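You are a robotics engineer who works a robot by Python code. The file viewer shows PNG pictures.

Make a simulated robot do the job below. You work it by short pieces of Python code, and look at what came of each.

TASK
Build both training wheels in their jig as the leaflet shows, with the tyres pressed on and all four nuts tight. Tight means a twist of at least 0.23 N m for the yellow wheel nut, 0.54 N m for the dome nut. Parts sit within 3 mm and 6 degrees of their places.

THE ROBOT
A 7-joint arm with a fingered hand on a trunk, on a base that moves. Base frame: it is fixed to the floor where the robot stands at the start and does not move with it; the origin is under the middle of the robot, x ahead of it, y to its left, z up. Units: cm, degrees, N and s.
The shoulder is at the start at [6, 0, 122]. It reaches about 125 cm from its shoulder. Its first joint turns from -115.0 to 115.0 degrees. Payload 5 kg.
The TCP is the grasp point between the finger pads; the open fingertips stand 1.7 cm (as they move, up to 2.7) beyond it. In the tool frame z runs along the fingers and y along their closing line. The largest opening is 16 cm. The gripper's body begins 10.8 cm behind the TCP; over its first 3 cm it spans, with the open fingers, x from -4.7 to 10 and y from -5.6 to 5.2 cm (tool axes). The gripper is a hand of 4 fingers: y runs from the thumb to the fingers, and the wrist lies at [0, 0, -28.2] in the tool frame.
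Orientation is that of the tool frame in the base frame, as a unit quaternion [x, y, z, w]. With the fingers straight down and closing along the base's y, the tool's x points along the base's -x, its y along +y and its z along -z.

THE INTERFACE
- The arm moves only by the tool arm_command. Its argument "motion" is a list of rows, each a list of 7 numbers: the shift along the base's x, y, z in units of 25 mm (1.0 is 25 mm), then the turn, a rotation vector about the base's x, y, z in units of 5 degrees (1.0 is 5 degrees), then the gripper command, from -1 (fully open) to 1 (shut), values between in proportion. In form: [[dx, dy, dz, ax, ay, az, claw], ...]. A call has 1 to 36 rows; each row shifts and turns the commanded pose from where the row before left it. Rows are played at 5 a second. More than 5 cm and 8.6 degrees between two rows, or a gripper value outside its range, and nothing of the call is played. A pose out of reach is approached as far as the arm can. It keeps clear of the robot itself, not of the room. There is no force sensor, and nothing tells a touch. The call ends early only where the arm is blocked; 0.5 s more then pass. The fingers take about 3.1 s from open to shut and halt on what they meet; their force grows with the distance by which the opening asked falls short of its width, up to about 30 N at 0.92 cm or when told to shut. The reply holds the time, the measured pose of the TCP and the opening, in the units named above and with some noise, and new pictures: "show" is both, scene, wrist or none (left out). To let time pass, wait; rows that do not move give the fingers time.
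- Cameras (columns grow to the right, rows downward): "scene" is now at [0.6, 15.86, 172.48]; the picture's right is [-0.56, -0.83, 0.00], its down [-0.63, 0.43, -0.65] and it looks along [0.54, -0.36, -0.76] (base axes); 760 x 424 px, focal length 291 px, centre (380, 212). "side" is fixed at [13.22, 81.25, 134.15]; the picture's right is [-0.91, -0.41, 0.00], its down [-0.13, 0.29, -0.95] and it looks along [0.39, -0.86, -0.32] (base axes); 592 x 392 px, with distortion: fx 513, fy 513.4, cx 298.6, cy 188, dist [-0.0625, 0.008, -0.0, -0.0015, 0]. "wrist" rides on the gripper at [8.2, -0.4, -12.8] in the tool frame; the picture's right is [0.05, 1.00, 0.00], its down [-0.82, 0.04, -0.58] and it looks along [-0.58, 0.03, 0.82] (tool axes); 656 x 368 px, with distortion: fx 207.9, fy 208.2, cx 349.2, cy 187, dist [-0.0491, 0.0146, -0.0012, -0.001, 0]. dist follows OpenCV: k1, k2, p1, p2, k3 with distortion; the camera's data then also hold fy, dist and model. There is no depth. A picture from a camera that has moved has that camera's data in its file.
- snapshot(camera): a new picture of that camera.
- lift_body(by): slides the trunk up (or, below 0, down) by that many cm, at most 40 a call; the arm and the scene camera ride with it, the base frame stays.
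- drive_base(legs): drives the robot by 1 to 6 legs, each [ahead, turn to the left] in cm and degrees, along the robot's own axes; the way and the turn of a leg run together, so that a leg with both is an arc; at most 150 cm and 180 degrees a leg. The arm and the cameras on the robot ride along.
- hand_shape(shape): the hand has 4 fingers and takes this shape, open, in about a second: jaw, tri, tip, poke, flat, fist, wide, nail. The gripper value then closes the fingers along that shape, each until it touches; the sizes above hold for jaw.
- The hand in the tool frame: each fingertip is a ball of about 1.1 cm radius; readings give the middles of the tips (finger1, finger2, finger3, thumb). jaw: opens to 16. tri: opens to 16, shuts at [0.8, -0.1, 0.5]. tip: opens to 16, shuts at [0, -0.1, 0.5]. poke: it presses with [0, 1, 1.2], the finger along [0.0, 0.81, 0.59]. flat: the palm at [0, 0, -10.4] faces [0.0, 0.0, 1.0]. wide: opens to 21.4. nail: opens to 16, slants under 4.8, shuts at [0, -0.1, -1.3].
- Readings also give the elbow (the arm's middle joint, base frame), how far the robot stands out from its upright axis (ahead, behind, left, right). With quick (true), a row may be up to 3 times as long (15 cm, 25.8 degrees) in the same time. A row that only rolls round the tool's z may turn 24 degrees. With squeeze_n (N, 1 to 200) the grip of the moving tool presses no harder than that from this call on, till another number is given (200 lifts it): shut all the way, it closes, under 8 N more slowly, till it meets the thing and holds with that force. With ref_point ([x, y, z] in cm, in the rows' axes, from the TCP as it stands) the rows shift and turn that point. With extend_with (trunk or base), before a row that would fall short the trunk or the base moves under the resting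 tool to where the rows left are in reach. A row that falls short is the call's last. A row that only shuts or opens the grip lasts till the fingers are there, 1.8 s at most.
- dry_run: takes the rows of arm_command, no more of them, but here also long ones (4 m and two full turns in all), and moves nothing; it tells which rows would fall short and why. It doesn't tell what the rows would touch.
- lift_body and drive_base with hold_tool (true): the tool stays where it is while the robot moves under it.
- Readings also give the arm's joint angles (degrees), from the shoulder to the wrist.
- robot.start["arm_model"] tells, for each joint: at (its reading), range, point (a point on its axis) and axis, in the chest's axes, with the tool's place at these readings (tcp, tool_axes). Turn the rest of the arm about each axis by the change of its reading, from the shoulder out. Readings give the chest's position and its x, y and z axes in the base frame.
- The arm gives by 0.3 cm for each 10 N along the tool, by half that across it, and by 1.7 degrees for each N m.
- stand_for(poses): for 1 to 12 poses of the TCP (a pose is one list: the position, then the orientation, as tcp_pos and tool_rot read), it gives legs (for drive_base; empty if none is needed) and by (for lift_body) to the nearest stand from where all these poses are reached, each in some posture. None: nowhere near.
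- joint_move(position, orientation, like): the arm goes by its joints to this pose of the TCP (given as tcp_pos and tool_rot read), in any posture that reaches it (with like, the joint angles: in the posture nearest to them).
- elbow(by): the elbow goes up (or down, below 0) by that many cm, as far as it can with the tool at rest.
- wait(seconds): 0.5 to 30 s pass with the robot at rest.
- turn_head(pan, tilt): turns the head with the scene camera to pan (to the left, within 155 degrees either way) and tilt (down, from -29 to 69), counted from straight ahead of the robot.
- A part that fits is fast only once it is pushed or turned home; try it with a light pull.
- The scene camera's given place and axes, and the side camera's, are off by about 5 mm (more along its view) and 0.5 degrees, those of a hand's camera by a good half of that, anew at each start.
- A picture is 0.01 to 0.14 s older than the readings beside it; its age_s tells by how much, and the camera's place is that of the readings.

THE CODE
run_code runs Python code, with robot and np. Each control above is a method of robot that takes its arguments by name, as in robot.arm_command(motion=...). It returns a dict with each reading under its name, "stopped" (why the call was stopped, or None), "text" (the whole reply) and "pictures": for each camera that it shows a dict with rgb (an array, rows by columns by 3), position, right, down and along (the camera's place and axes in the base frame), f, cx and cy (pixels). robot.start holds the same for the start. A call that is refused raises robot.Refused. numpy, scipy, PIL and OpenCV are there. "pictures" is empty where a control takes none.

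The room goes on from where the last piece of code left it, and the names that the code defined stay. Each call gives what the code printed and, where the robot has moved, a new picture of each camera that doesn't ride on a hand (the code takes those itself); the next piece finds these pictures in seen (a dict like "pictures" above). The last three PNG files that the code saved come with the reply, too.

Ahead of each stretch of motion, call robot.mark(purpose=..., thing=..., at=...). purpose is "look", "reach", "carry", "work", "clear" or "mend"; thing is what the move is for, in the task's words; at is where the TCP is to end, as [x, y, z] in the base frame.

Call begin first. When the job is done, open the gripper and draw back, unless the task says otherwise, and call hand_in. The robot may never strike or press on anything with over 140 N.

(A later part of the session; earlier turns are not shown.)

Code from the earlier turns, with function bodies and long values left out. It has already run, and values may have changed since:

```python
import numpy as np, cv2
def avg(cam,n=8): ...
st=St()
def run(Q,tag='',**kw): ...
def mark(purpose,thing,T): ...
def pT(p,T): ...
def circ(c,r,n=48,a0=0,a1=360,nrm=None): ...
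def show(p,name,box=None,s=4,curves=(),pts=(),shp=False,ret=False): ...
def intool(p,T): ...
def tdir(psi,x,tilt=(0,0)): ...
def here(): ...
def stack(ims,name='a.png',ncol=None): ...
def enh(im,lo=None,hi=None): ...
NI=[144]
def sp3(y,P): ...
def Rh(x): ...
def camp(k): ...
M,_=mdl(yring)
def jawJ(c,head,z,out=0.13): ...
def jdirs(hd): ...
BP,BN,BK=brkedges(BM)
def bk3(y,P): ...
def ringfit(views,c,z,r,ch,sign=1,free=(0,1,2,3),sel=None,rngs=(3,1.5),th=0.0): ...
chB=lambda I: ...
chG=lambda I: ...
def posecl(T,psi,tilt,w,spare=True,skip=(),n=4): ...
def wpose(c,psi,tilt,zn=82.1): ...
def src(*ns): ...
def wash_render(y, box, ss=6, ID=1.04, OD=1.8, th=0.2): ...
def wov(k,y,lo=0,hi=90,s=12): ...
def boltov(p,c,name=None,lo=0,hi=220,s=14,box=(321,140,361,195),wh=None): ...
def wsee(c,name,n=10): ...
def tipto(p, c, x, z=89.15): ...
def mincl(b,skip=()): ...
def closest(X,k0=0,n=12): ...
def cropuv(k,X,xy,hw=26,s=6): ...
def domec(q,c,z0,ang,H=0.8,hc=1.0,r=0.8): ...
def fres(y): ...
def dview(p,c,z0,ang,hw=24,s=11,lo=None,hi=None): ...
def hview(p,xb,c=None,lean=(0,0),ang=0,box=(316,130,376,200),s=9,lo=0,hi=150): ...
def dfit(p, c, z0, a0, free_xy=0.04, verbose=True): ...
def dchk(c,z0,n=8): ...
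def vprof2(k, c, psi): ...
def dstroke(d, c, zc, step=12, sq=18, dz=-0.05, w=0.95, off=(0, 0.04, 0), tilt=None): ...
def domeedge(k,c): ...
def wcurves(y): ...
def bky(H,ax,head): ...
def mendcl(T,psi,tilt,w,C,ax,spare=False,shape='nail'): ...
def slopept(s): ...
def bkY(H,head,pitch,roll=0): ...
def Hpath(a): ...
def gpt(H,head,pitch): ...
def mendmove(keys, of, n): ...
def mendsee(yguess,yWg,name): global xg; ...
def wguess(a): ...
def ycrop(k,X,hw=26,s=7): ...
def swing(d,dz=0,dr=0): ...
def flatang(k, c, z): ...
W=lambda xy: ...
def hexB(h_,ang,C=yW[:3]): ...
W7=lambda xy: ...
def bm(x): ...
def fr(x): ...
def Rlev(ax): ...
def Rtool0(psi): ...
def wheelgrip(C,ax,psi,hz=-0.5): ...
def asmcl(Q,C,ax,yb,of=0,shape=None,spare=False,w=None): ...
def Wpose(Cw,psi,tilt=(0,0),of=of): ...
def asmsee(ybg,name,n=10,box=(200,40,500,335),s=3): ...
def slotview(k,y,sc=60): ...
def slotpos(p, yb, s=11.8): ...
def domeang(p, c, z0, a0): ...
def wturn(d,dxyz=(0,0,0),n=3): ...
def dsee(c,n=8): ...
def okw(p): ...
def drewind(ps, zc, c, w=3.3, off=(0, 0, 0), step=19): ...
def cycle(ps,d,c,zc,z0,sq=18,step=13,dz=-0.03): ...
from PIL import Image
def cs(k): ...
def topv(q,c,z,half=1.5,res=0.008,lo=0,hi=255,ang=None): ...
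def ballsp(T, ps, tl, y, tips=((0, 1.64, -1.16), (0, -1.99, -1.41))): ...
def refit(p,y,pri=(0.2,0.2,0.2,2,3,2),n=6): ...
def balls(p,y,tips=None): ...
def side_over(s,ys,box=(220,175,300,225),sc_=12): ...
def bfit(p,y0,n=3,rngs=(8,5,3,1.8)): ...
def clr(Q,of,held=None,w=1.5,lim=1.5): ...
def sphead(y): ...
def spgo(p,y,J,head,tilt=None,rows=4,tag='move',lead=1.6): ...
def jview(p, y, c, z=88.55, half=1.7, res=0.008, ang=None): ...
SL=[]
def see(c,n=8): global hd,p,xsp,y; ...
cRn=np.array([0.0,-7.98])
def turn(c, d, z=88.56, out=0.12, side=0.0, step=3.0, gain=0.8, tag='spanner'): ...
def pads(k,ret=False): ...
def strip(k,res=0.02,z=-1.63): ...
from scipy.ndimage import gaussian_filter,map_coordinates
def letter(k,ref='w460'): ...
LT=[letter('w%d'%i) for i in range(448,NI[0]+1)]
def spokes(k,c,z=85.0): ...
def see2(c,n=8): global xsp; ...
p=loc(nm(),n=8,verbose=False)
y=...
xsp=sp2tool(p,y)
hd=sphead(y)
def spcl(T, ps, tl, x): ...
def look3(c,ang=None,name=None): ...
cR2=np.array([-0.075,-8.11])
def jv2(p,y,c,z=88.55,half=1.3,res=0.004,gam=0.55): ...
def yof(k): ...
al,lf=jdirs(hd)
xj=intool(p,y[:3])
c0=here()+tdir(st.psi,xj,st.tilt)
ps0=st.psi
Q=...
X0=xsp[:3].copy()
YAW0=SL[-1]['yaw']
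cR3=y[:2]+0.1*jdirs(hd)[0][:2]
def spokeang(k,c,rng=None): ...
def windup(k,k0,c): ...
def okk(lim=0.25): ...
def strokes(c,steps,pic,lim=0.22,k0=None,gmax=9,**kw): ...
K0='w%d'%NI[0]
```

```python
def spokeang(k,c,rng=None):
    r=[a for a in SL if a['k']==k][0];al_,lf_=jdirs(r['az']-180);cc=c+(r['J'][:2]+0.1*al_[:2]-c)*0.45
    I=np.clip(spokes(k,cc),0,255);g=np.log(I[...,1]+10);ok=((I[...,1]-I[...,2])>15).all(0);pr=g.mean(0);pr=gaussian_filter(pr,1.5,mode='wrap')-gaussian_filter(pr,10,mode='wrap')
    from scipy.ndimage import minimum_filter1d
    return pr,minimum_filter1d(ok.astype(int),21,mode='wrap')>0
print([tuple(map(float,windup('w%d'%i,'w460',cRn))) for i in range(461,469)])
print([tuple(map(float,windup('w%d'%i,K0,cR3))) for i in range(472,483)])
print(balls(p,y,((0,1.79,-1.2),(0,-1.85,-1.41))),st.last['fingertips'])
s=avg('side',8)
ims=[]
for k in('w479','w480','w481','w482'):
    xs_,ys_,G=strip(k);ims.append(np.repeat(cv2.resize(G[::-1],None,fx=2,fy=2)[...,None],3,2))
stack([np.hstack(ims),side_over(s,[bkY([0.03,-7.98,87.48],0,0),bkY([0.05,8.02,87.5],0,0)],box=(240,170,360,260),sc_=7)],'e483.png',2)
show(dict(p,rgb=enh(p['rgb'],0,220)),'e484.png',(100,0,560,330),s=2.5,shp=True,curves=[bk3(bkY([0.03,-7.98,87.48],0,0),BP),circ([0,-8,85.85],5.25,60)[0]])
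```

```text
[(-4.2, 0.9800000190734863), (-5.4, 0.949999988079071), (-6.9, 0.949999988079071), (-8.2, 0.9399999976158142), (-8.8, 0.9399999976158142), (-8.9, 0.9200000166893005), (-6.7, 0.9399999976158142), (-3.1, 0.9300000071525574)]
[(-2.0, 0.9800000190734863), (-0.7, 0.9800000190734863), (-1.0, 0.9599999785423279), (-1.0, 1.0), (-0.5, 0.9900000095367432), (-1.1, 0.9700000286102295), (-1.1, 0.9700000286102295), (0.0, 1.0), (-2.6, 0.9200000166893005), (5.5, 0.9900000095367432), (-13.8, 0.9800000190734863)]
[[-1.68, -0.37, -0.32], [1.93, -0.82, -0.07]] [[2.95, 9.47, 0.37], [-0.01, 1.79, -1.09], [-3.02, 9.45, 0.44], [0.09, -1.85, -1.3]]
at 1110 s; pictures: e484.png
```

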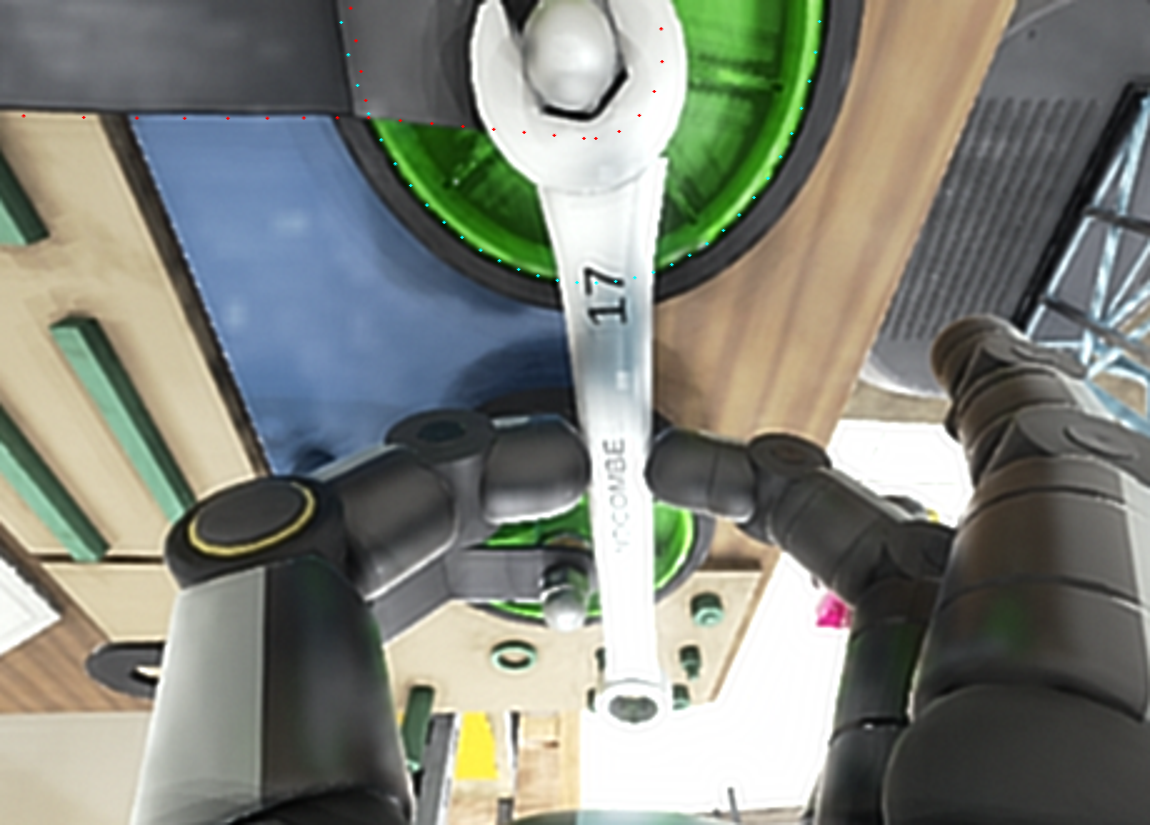

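View /workdir/runs/start0/e483.png

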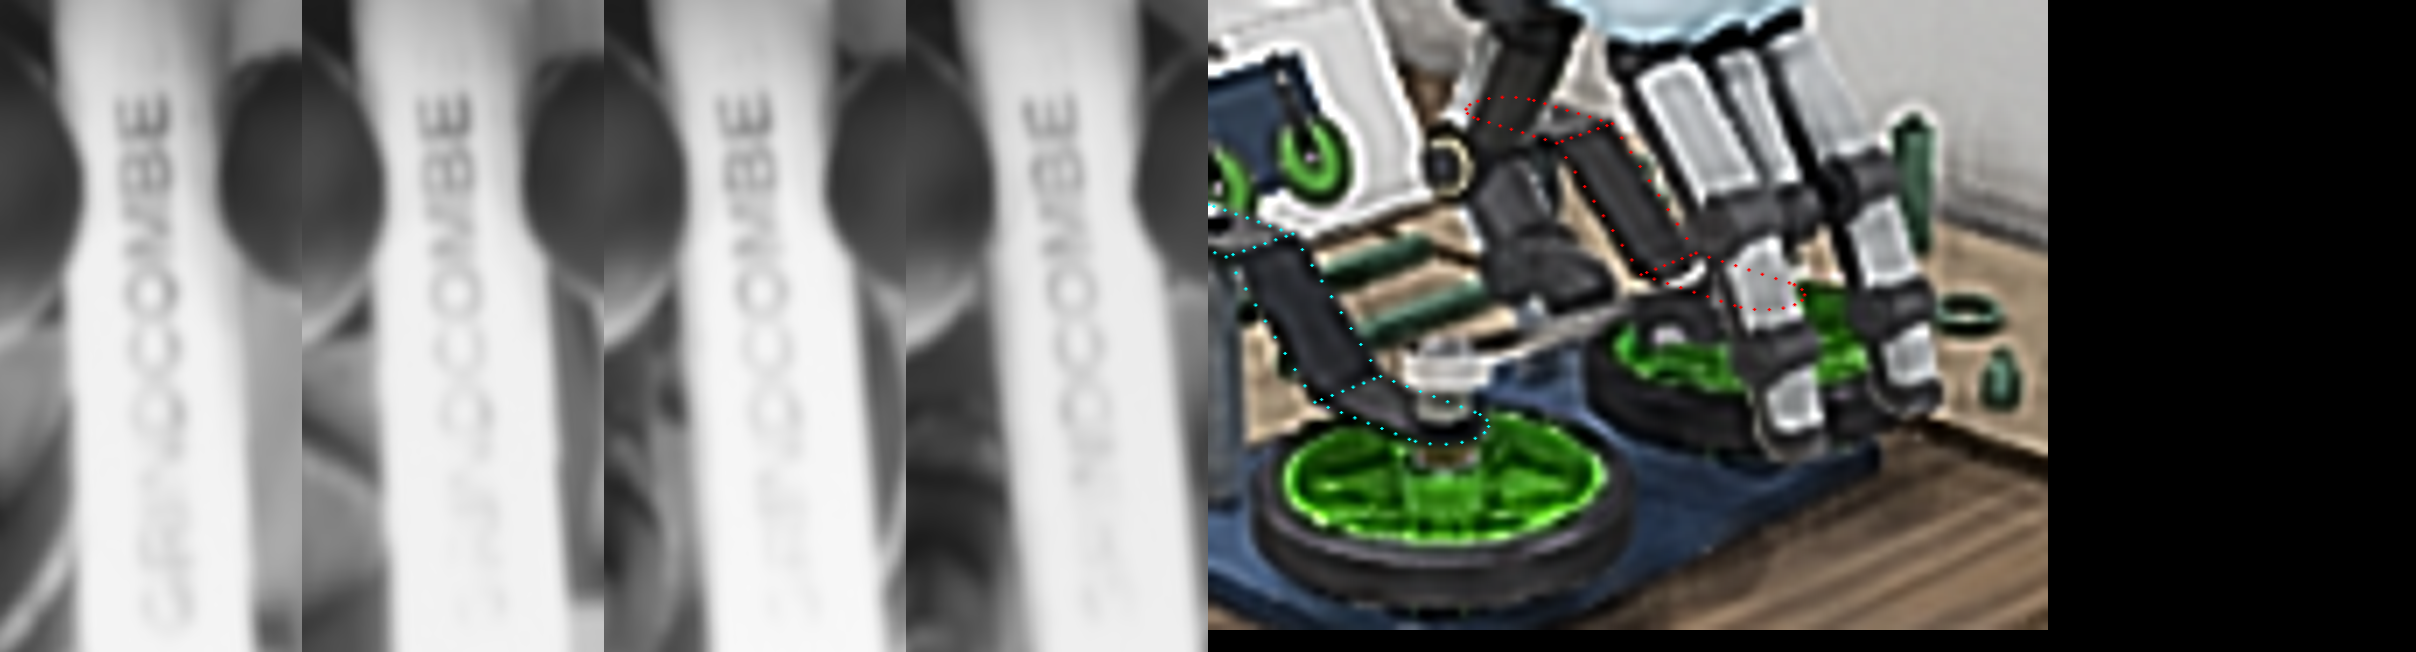

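```python
def turn(c,d,z=88.56,out=0.12,side=0.0,step=3.0,gain=0.8,tag='spanner',tilt=None):
    t0=np.array(st.tilt);t1=t0 if tilt is None else np.array(tilt,float)
    def pose(ps,tt): 
        hd_=ps+180+YAW0;a_,l_=jdirs(hd_);return jawJ(c,hd_,z,out)+side*l_-tdir(ps,X0,tt)
    e0=here()-pose(st.psi,t0);e1=e0+gain*(-st.off-e0);k=max(2,int(np.ceil(abs(d)/step)));sp=np.ones(k)
    if k>3: sp[0]=sp[-1]=0.6
    t=np.cumsum(sp)/sp.sum()
    return run(np.array([np.r_[pose(st.psi+d*a,t0+(t1-t0)*min(1,2*a))+e0+(e1-e0)*min(1,2*a),st.psi+d*a,t0+(t1-t0)*min(1,2*a),1.0] for a in t]),tag,quiet=True)
def okk(lim=0.25):
    r=SL[-1];return np.hypot(r['lf'],r['al']-0.1)<lim and r['sh'][1]<-1.42 and r['w']>1.15 and abs(r['J'][2]-88.75)<0.35
strokes(cR3,[-3],'e485.png',lim=0.55,z=88.8,out=0.1,step=1.5,side=0.1,tilt=[-6.2,st.tilt[1]])
print(balls(p,y,((0,1.79,-1.2),(0,-1.85,-1.41))),st.last['fingertips'])
```

```text
w483 az 95.4 J [ 0.4  -7.78 88.82] axis: along 0.12 left -0.51 | pitch -6.8 roll -5.4 | shank y 0.173 z -1.50 yaw 6.28 Jz -1.06 Jx 8.58| lag 0.40 (0.34) along -0.19 z 0.61 rx 0.09 rz -0.11 | w 1.32 f 1.88 t -1.71
w483 shank 0.189 yaw 5.82 dx 0.069 | thumb -0.534 finger 0.848 gap 1.382 | in thumb -0.722 in finger -0.659 diff 0.063 | corr 0.83
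[[-1.61, -0.4, -0.31], [2.01, -0.85, -0.08]] [[2.95, 9.47, 0.37], [-0.05, 1.88, -1.16], [-3.02, 9.45, 0.44], [-0.06, -1.71, -1.51]]
at 1111 s; pictures: scene, side, e485.png
```

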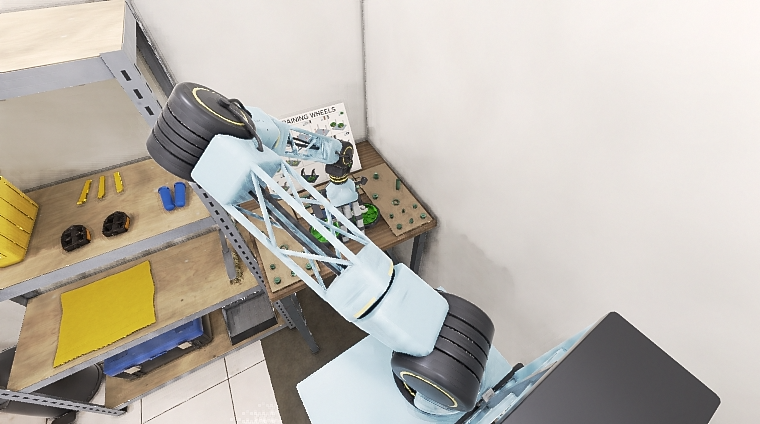

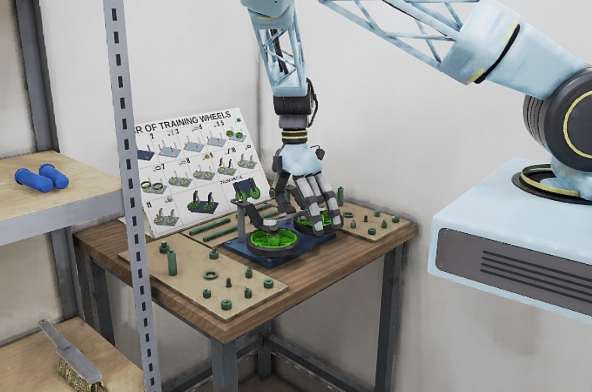

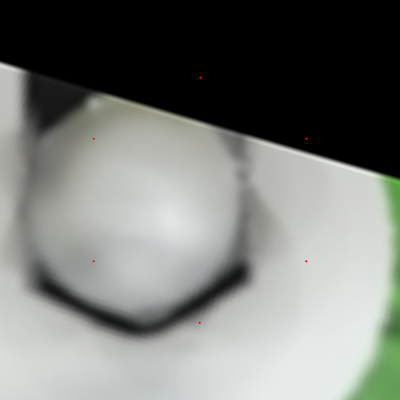

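```python
strokes(cR3,[-4],'e486.png',lim=0.62,z=88.78,out=0.1,step=2,side=-0.05,tilt=[-5.0,st.tilt[1]])
print(balls(p,y,((0,1.79,-1.2),(0,-1.85,-1.41))),st.last['fingertips'])
show(dict(p,rgb=enh(p['rgb'],0,220)),'e487.png',(100,0,560,330),s=2.5,shp=True,curves=[bk3(bkY([0.03,-7.98,87.48],0,0),BP),circ([0,-8,85.85],5.25,60)[0]])
```

```text
w484 az 93.1 J [ 0.42 -7.77 88.86] axis: along 0.14 left -0.52 | pitch -6.4 roll -3.5 | shank y 0.217 z -1.44 yaw 7.99 Jz -1.06 Jx 8.49| lag 0.53 (0.50) along -0.18 z 0.66 rx -0.18 rz -0.08 | w 1.34 f 1.88 t -1.71
w484 shank 0.233 yaw 7.03 dx 0.042 | thumb -0.466 finger 0.865 gap 1.331 | in thumb -0.699 in finger -0.632 diff 0.067 | corr 0.76
[[-1.56, -0.42, -0.22], [2.04, -0.97, -0.05]] [[2.95, 9.47, 0.37], [-0.05, 1.88, -1.16], [-3.02, 9.45, 0.44], [-0.06, -1.71, -1.51]]
at 1112 s; pictures: scene, side, e486.png, e487.png
```

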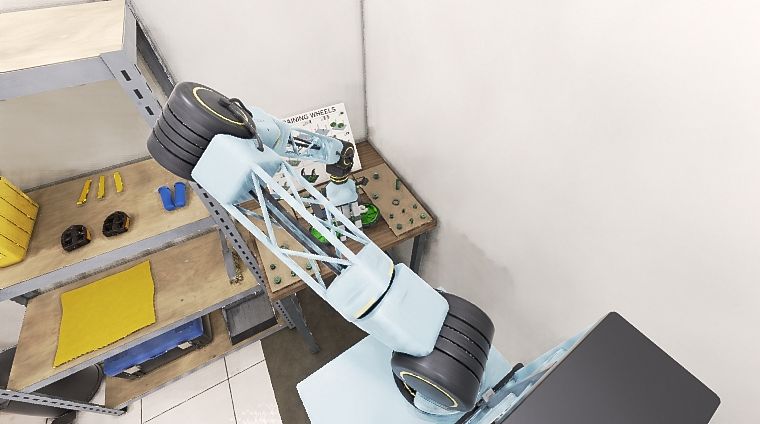

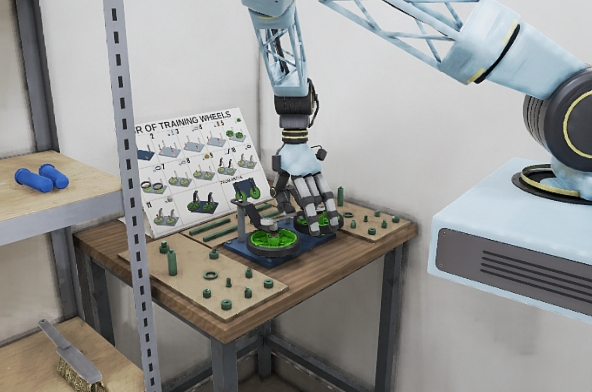

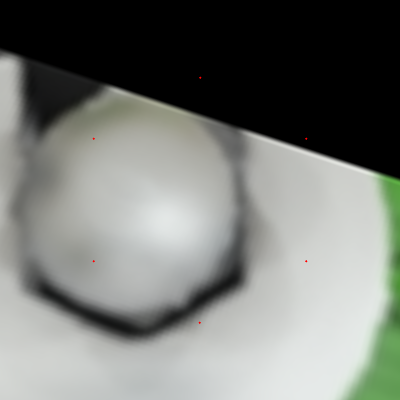

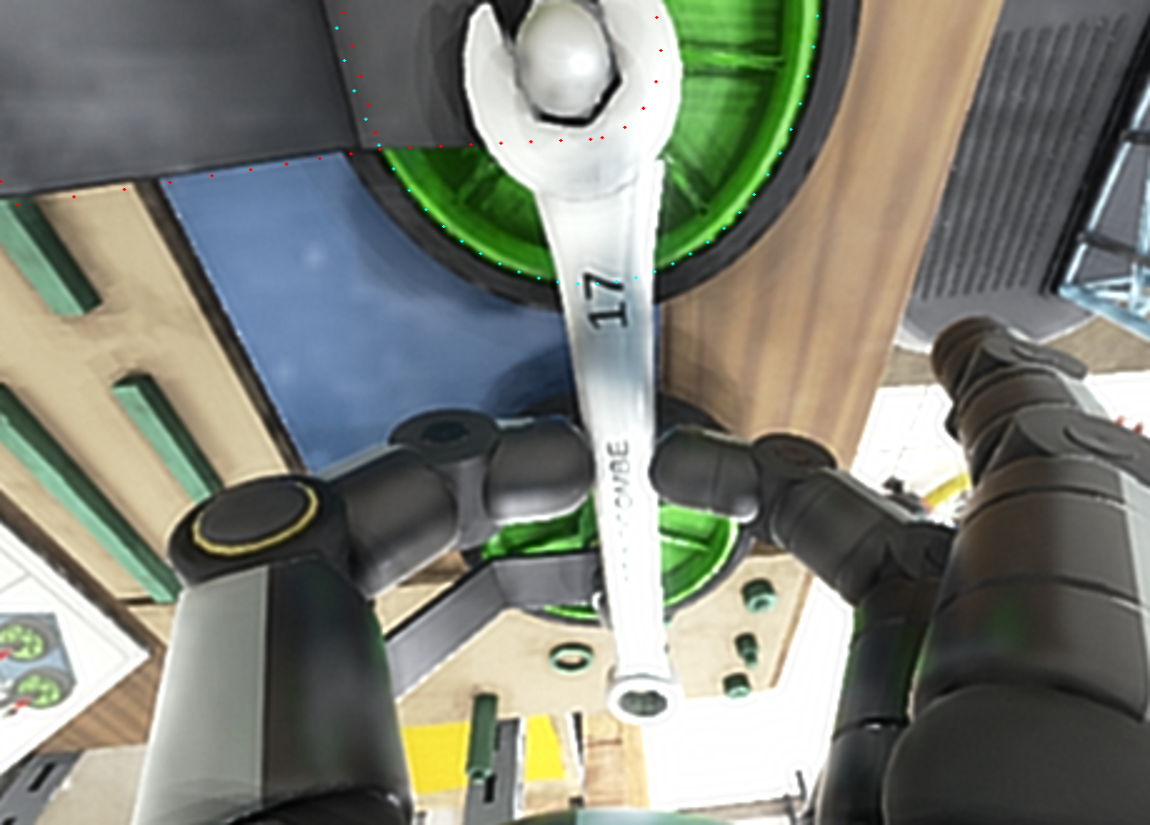

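```python
mark('clear','right dome nut',here()+st.off+[-1.5,0,0])
def okk(lim=0.25): return True
strokes(cR3,[+8],'e488.png',lim=0.62,z=88.8,out=0.1,step=2,side=0.2,gain=0.5,tilt=[-4.6,st.tilt[1]])
print(balls(p,y,((0,1.79,-1.2),(0,-1.85,-1.41))),st.last['fingertips'],xsp[:3])
```

```text
settled after 2
w485 az 96.9 J [ 0.4  -7.86 88.87] axis: along 0.03 left -0.48 | pitch -5.7 roll -4.7 | shank y 0.090 z -1.45 yaw 3.74 Jz -1.10 Jx 8.59| lag 0.13 (-0.02) along -0.17 z 0.60 rx 0.27 rz -0.29 | w 1.30 f 1.81 t -1.81
w485 shank 0.111 yaw 3.21 dx 0.053 | thumb -0.567 finger 0.749 gap 1.316 | in thumb -0.677 in finger -0.639 diff 0.039 | corr 0.76
[[-1.69, -0.51, -0.28], [1.94, -0.8, -0.01]] [[2.95, 9.47, 0.37], [0.0, 1.81, -1.13], [-3.02, 9.45, 0.44], [0.02, -1.81, -1.39]] [ 8.59 -0.79 -1.1 ]
at 1113 s; pictures: scene, side, e488.png
```

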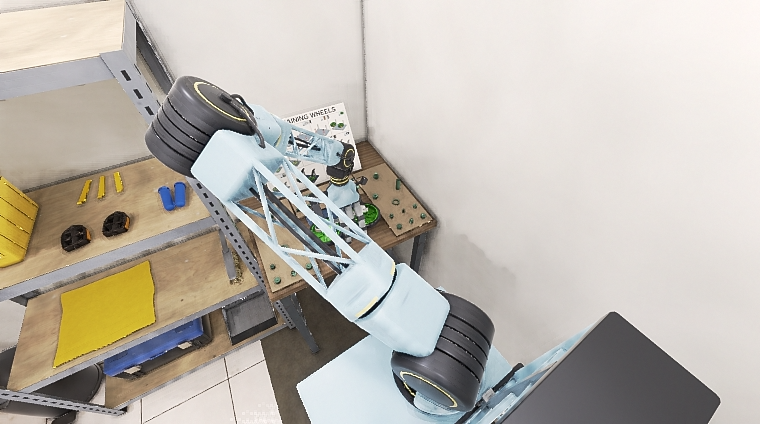

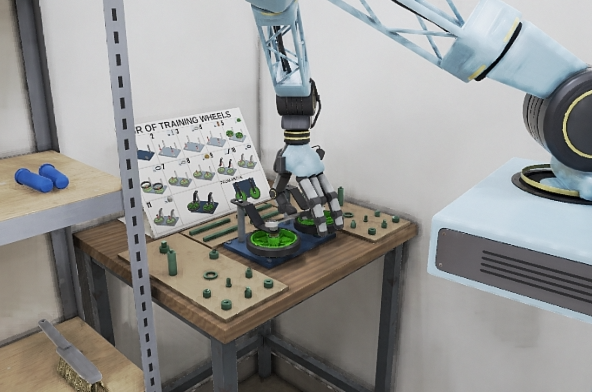

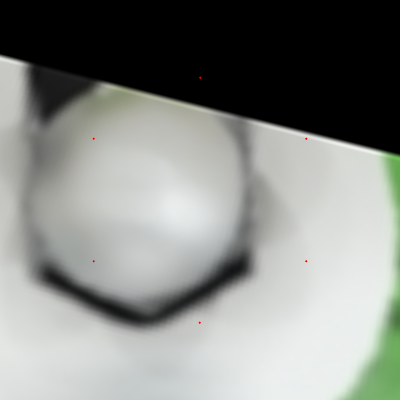

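```python
X0=np.array([8.6,-0.74,-1.05]);YAW0=3.3
strokes(cR3,[+6.8],'e489.png',lim=0.62,z=88.9,out=0.14,step=1.7,side=0.03,gain=0.9,tilt=[-4.0,st.tilt[1]])
print(balls(p,y,((0,1.79,-1.2),(0,-1.85,-1.41))),st.last['fingertips'],xsp[:3])
```

```text
settled after 2
w486 az 105.0 J [ 0.24 -7.81 88.82] axis: along 0.09 left -0.36 | pitch -5.9 roll -5.8 | shank y -0.032 z -1.39 yaw 5.05 Jz -1.05 Jx 8.58| lag 0.16 (0.03) along -0.22 z 0.56 rx -0.23 rz -0.34 | w 1.29 f 1.70 t -1.90
w486 shank -0.022 yaw 4.50 dx 0.102 | thumb -0.670 finger 0.624 gap 1.294 | in thumb -0.648 in finger -0.645 diff 0.003 | corr 0.73
[[-1.81, -0.44, -0.26], [1.81, -0.82, 0.09]] [[2.95, 9.47, 0.37], [0.01, 1.7, -1.16], [-3.02, 9.45, 0.44], [-0.07, -1.9, -1.43]] [ 8.58 -1.12 -1.05]
at 1114 s; pictures: scene, side, e489.png
```

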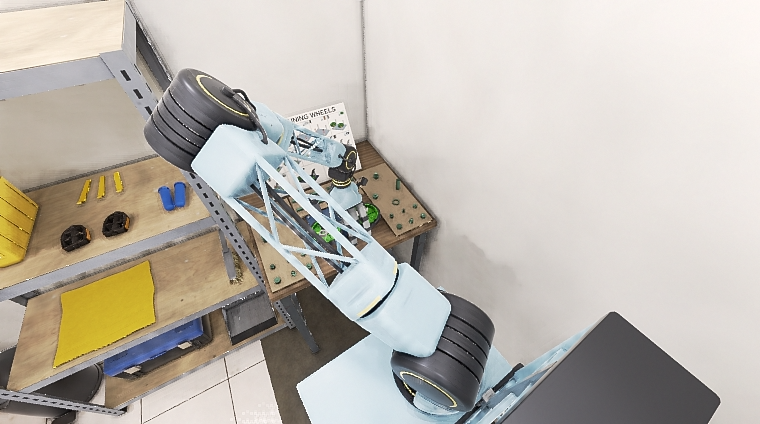

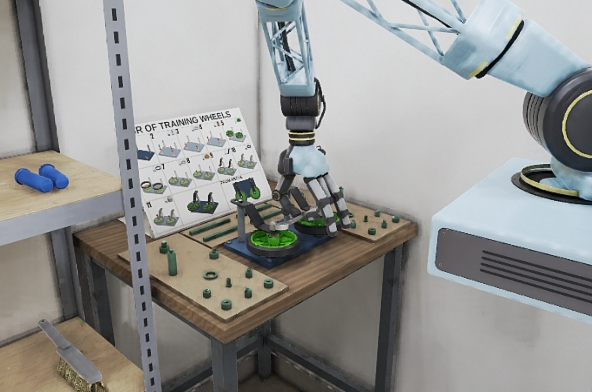

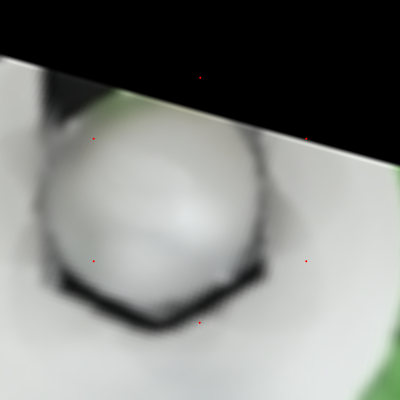

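```python
xp=np.array([0,0.0,-1.3]);c0=here()+tdir(st.psi,xp,st.tilt);t0=np.array(st.tilt);ps0=st.psi;dd=tdir(st.psi,(0,-0.1,0.05))
run(np.array([np.r_[c0+dd*a-tdir(ps0+1.5*a,xp,t0+[-2.3*a,0]),ps0+1.5*a,t0+[-2.3*a,0],1.0] for a in(0.3,0.7,1)]),'relax',quiet=True)
see(cR3);LT.append(letter('w%d'%NI[0]));print(balls(p,y,((0,1.7,-1.2),(0,-1.9,-1.41))),xsp[:3])
cN=y[:2]+0.1*jdirs(hd)[0][:2]
stack([show(dict(p,rgb=enh(p['rgb'],0,220)),'',(100,0,560,330),s=2.5,shp=True,ret=True,curves=[bk3(bkY([0.03,-7.98,87.48],0,0),BP),circ([0,-8,85.85],5.25,60)[0]]),jv2(p,y,cN,gam=1.3)],'e490.png')
```

```text
w487 az 104.4 J [ 0.3  -7.86 88.82] axis: along 0.01 left -0.40 | pitch -6.0 roll -6.8 | shank y -0.032 z -1.39 yaw 3.01 Jz -1.01 Jx 8.59| lag 0.11 (0.12) along -0.15 z 0.63 rx -0.17 rz -0.31 | w 1.29 f 1.70 t -1.90
w487 shank -0.004 yaw 2.62 dx 0.084 | thumb -0.665 finger 0.620 gap 1.285 | in thumb -0.661 in finger -0.624 diff 0.037 | corr 0.74
[[-1.73, -0.52, -0.22], [1.86, -0.78, 0.04]] [ 8.59 -0.84 -1.01]
at 1115 s; pictures: scene, side
```

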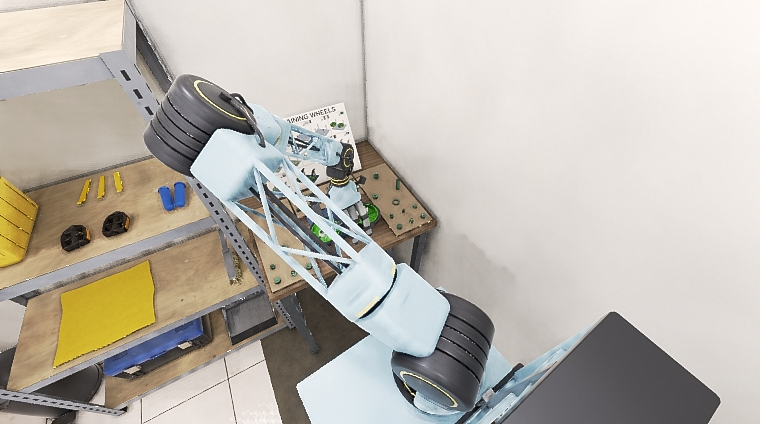

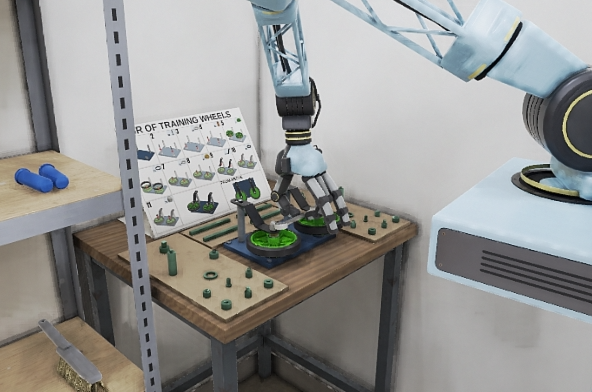

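View /workdir/runs/start0/e490.png

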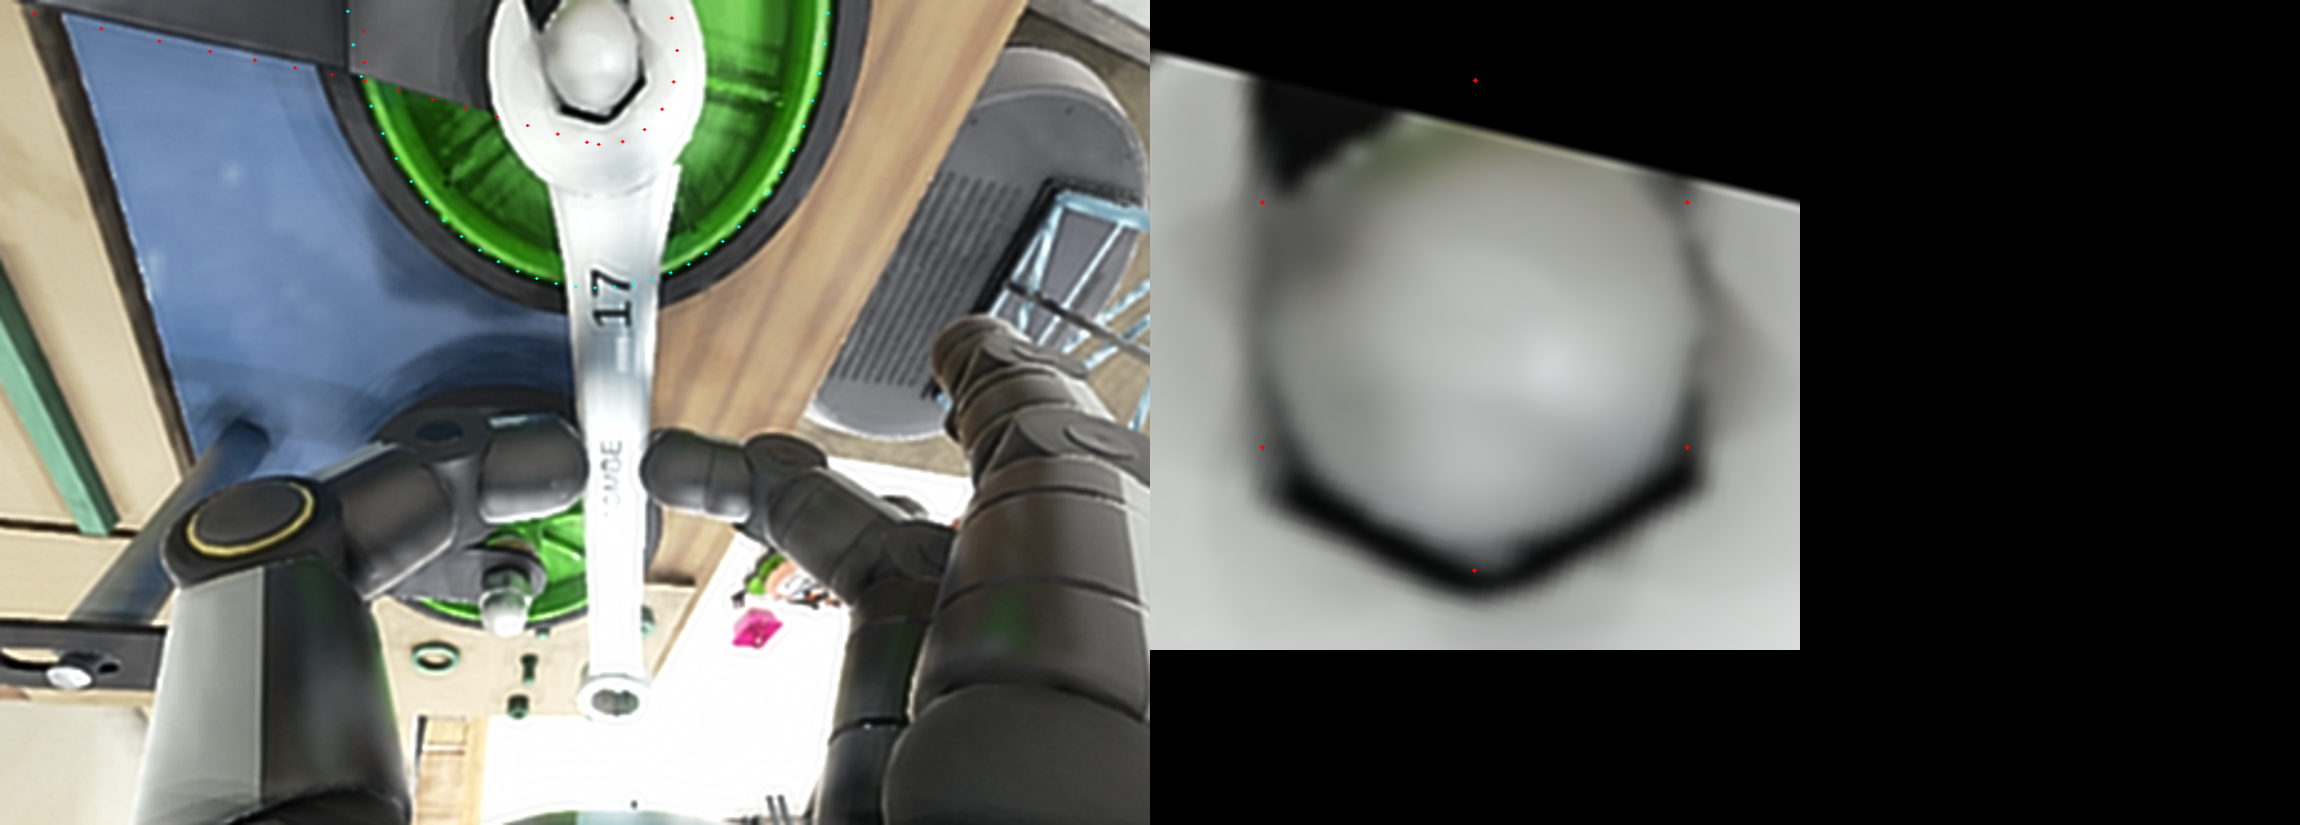

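```python
xn=intool(p,np.r_[cN,88.5]);c0=here()+tdir(st.psi,xn,st.tilt);ps0=st.psi;t0=np.array(st.tilt);al,lf=jdirs(hd-2.2+1.0)
Q=[np.r_[c0-al*s_+[0,0,dz]-tdir(ps0+dp,xn,t0+[dt,0]),ps0+dp,t0+[dt,0],1.0] for dp,s_,dz,dt in((-1.1,0,0,0.4),(-2.2,0,0,0.8),(-2.2,0.12,0.02,0.8),(-2.2,0.35,0.05,0.8),(-2.2,0.55,0.08,0.8))]
run(np.array(Q),'slide',quiet=True)
see(cR3);LT.append(letter('w%d'%NI[0]));print(balls(p,y,((0,1.7,-1.2),(0,-1.9,-1.41))),xsp[:3])
def pic2(c,box=(250,0,450,200),gam=1.0):
    a=show(dict(p,rgb=enh(p['rgb'],0,230)),'',box,s=3.25,shp=True,ret=True,curves=[sp3(y,M)]);b=jv2(p,y,c,gam=gam)
    Image.fromarray(np.hstack([a[:650],b[:650]])).save('e%d.png'%NI[0])
pic2(cN)
```

```text
w488 az 103.5 J [ 0.25 -7.37 88.86] axis: along 0.48 left -0.57 | pitch -6.0 roll -7.5 | shank y -0.042 z -1.38 yaw 4.27 Jz -0.99 Jx 8.61| lag 0.11 (0.00) along -0.12 z 0.63 rx -0.08 rz 0.05 | w 1.29 f 1.70 t -1.90
w488 shank -0.039 yaw 3.70 dx 0.136 | thumb -0.672 finger 0.614 gap 1.285 | in thumb -0.633 in finger -0.652 diff -0.020 | corr 0.70
[[-1.73, -0.47, -0.25], [1.85, -0.78, 0.12]] [ 8.61 -0.97 -0.99]
at 1117 s; pictures: scene, side, e488.png
```

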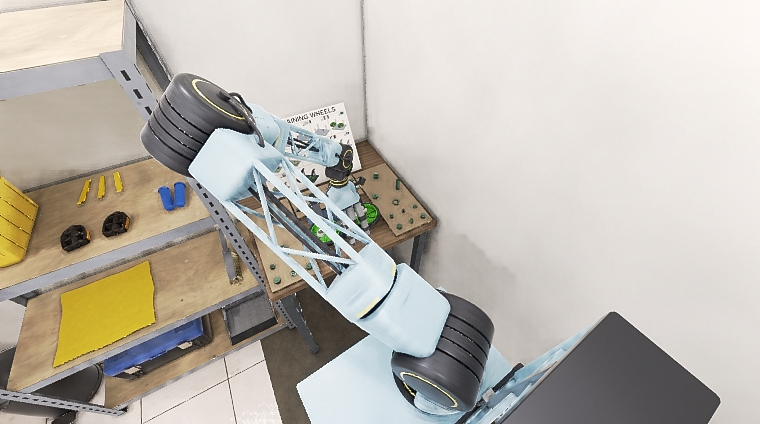

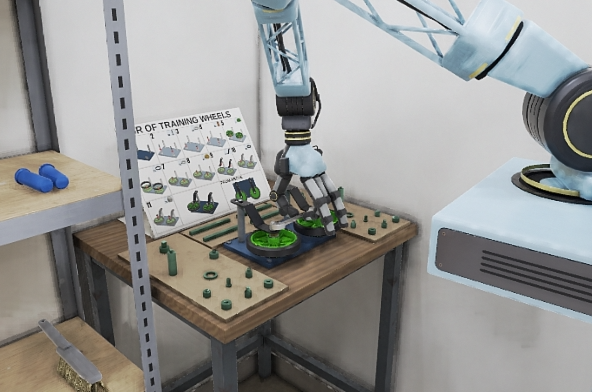

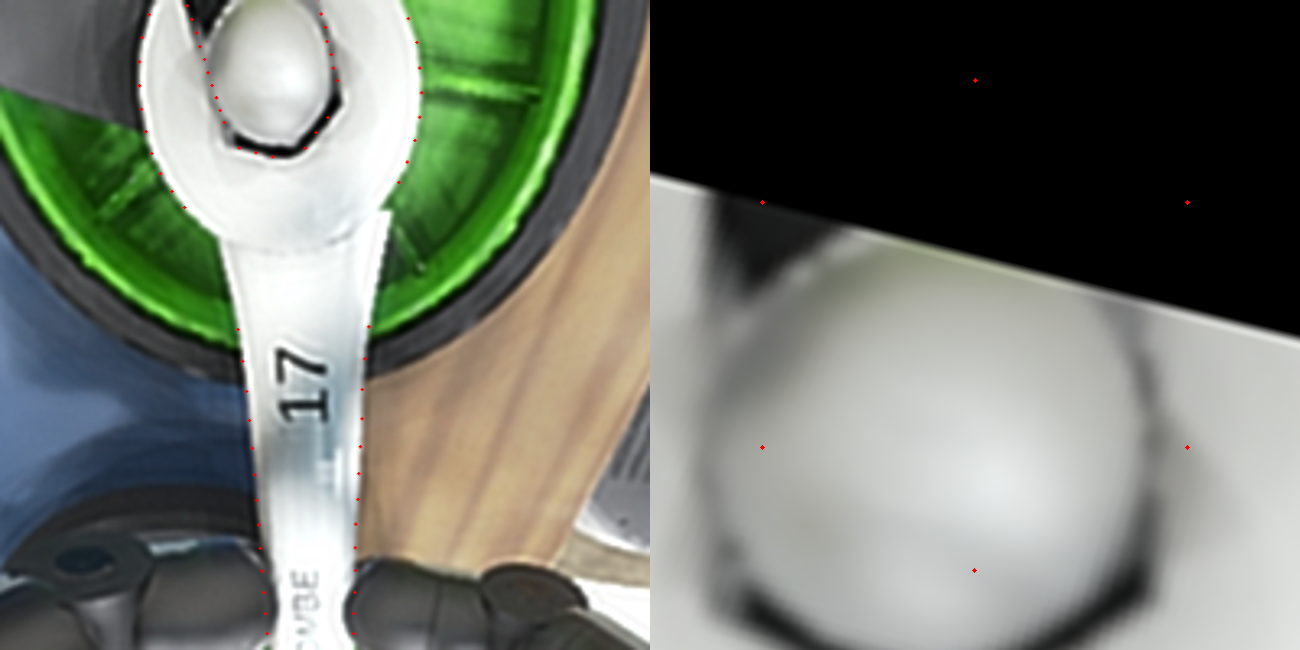

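```python
mark('mend','right dome nut',here()+st.off+[0,-0.5,0])
cN2=np.array([0.2,-7.95])
spgo(p,y,jawJ(cN2,hd-0.5,88.85,out=0.1),hd-0.5,tilt=[-2.8,st.tilt[1]],rows=5,lead=1.0)
see(cN2);LT.append(letter('w%d'%NI[0]));print(balls(p,y,((0,1.7,-1.2),(0,-1.9,-1.41))),xsp[:3]);pic2(cN2)
```

```text
w489 az 103.6 J [ 0.26 -7.73 88.76] axis: along 0.17 left -0.15 | pitch -5.6 roll -4.2 | shank y -0.042 z -1.34 yaw 4.84 Jz -1.01 Jx 8.57| lag 0.04 (-0.06) along -0.20 z 0.55 rx -0.02 rz -0.13 | w 1.27 f 1.70 t -1.90
w489 shank -0.045 yaw 4.02 dx 0.108 | thumb -0.673 finger 0.606 gap 1.279 | in thumb -0.628 in finger -0.651 diff -0.022 | corr 0.65
[[-1.73, -0.48, -0.2], [1.85, -0.82, 0.14]] [ 8.57 -1.05 -1.01]
at 1118 s; pictures: scene, side, e489.png
```

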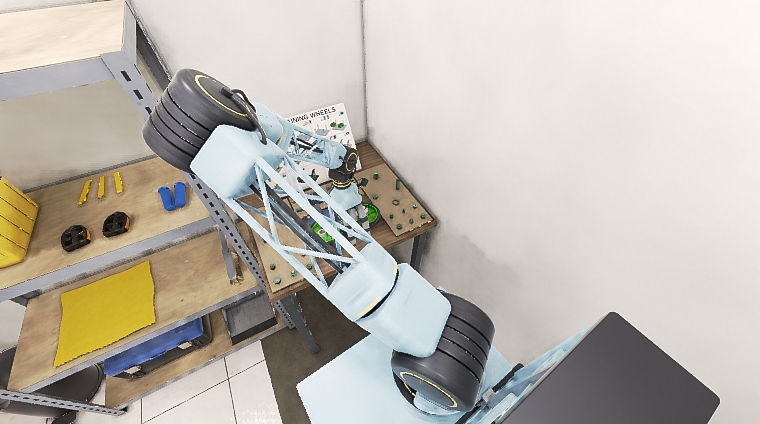

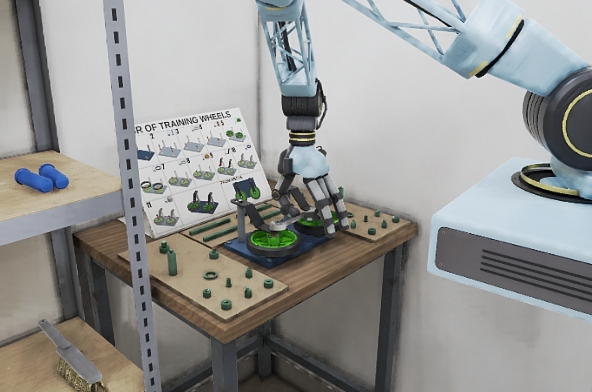

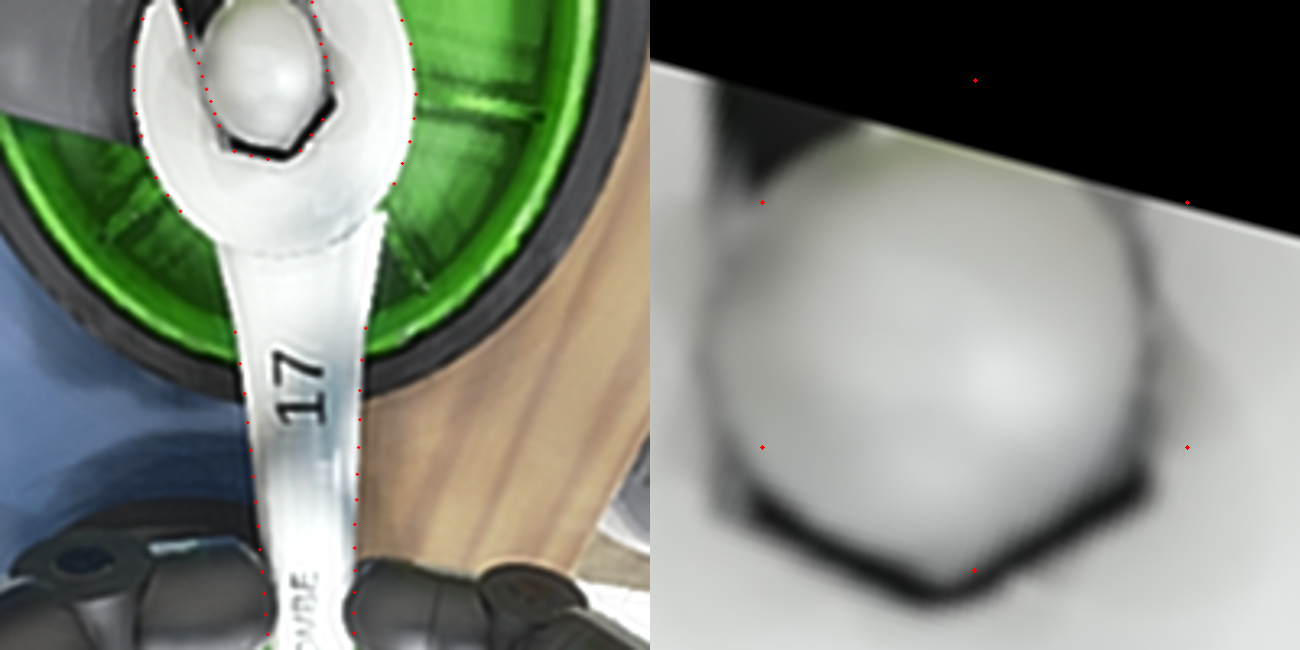

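```python
xp=np.array([0,0.0,-1.3]);c0=here()+tdir(st.psi,xp,st.tilt);t0=np.array(st.tilt);ps0=st.psi;dd=tdir(st.psi,(0.08,-0.07,0))
run(np.array([np.r_[c0+dd*a+[0,0,dz]-tdir(ps0+1.9*a,xp,t0),ps0+1.9*a,t0,1.0] for a,dz in((0.4,0),(0.8,0.1),(1,0.3),(1,0.55),(1,0.7))]),'lift',quiet=True)
see(cN2);LT.append(letter('w%d'%NI[0]));print(balls(p,y,((0,1.7,-1.2),(0,-1.9,-1.41))),xsp[:3]);pic2(cN2)
```

```text
w490 az 102.9 J [ 0.27 -7.77 88.84] axis: along 0.12 left -0.14 | pitch -10.2 roll -6.6 | shank y -0.057 z -1.33 yaw 2.25 Jz -0.28 Jx 8.57| lag -0.01 (-0.19) along -0.16 z 0.63 rx 0.09 rz -0.07 | w 1.21 f 1.62 t -1.90
w490 shank -0.053 yaw 1.74 dx 0.167 | thumb -0.661 finger 0.569 gap 1.230 | in thumb -0.607 in finger -0.623 diff -0.015 | corr 0.82
[[-1.74, -0.55, -0.27], [1.83, -0.72, 0.22]] [ 8.57 -0.69 -0.28]
at 1121 s; pictures: scene, side, e490.png
```

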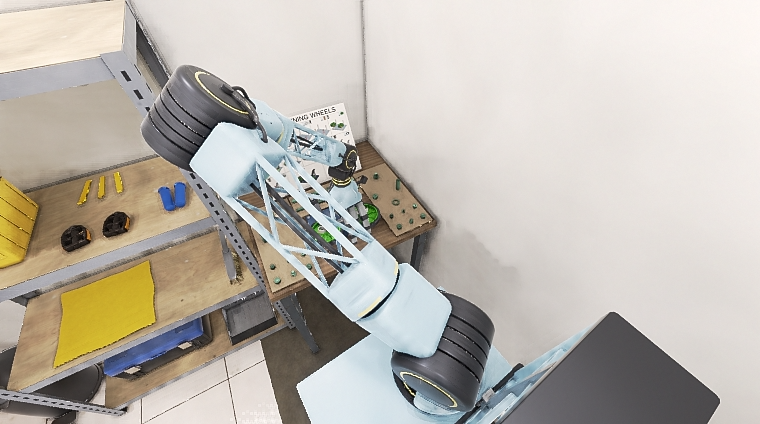

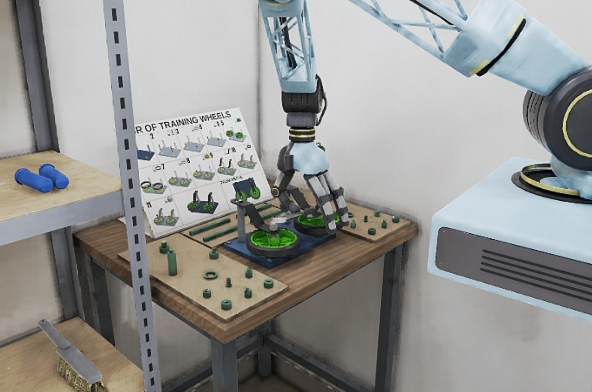

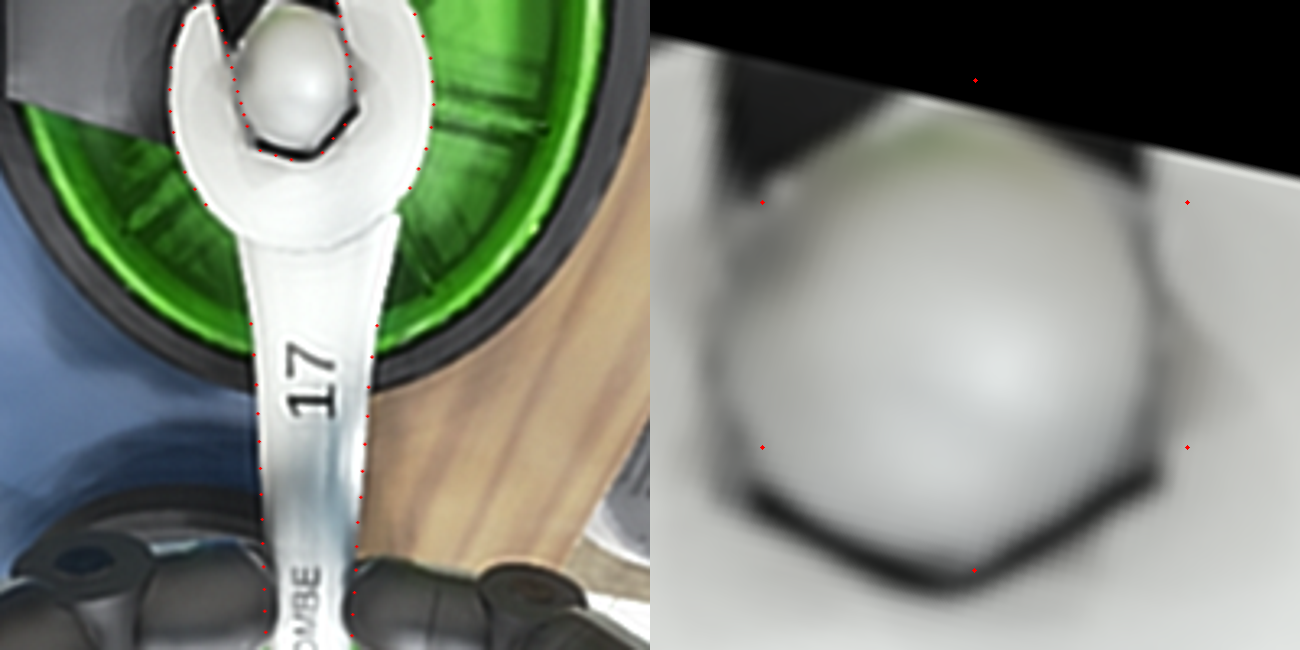

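```python
def jawgap(k):
    r=[a for a in SL if a['k']==k][0];q=camp(k);hd_=r['az']-180;al,lf=jdirs(hd_);res=0.01;g=np.arange(-1.3,1.3,res);A,B=np.meshgrid(g,g,indexing='ij')
    P=np.r_[r['J'][:2],88.7]+0.1*al-A[...,None]*al-B[...,None]*lf;w=pT(q,P.reshape(-1,3)).reshape(len(g),len(g),2).astype(np.float32)
    I=cv2.remap(np.asarray(q['rgb'],np.float32).mean(2),w[...,0],w[...,1],cv2.INTER_CUBIC);out=[]
    for b in(-0.65,-0.45,-0.25,0.25,0.45,0.65):
        j=int((b+1.3)/res);c=I[150:255,j-3:j+4].mean(1);i=c.argmin();hi=np.maximum(c[max(i-25,0)],0)*0.5+0.5*c[min(i+22,len(c)-1)];out.append(np.clip(hi-c[max(i-20,0):i+20],0,None).sum()*res/(hi-25))
    print(k,'az %.1f'%r['az'],'gap along the two throat faces',np.round(out,3),'left slope %.3f right slope %.3f'%(out[0]-out[2],out[5]-out[3]))
    im=cv2.resize(I,(480,480),interpolation=cv2.INTER_CUBIC);im=np.repeat(np.clip((im-60)*1.5,0,255).astype(np.uint8)[...,None],3,2).copy();cv2.putText(im,k,(3,14),0,0.5,(0,255,255),1);return im
stack([jawgap('w%d'%i) for i in(479,481,483,484,485,486,489,490)],'e491.png',4)
```

```text
w479 az 109.3 gap along the two throat faces [0.17 0.17 0.16 0.17 0.18 0.19] left slope 0.012 right slope 0.023
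w481 az 100.4 gap along the two throat faces [0.19 0.16 0.17 0.17 0.18 0.2 ] left slope 0.013 right slope 0.031
w483 az 95.4 gap along the two throat faces [0.2  0.15 0.17 0.16 0.19 0.21] left slope 0.026 right slope 0.054
w484 az 93.1 gap along the two throat faces [0.17 0.16 0.18 0.18 0.19 0.2 ] left slope -0.007 right slope 0.025
w485 az 96.9 gap along the two throat faces [0.2  0.16 0.18 0.18 0.19 0.22] left slope 0.013 right slope 0.034
w486 az 105.0 gap along the two throat faces [0.21 0.18 0.18 0.18 0.2  0.18] left slope 0.030 right slope -0.003
w489 az 103.6 gap along the two throat faces [0.2  0.16 0.17 0.17 0.19 0.21] left slope 0.020 right slope 0.036
w490 az 102.9 gap along the two throat faces [0.17 0.14 0.17 0.14 0.16 0.17] left slope 0.001 right slope 0.020
at 1121 s; pictures: e491.png
```

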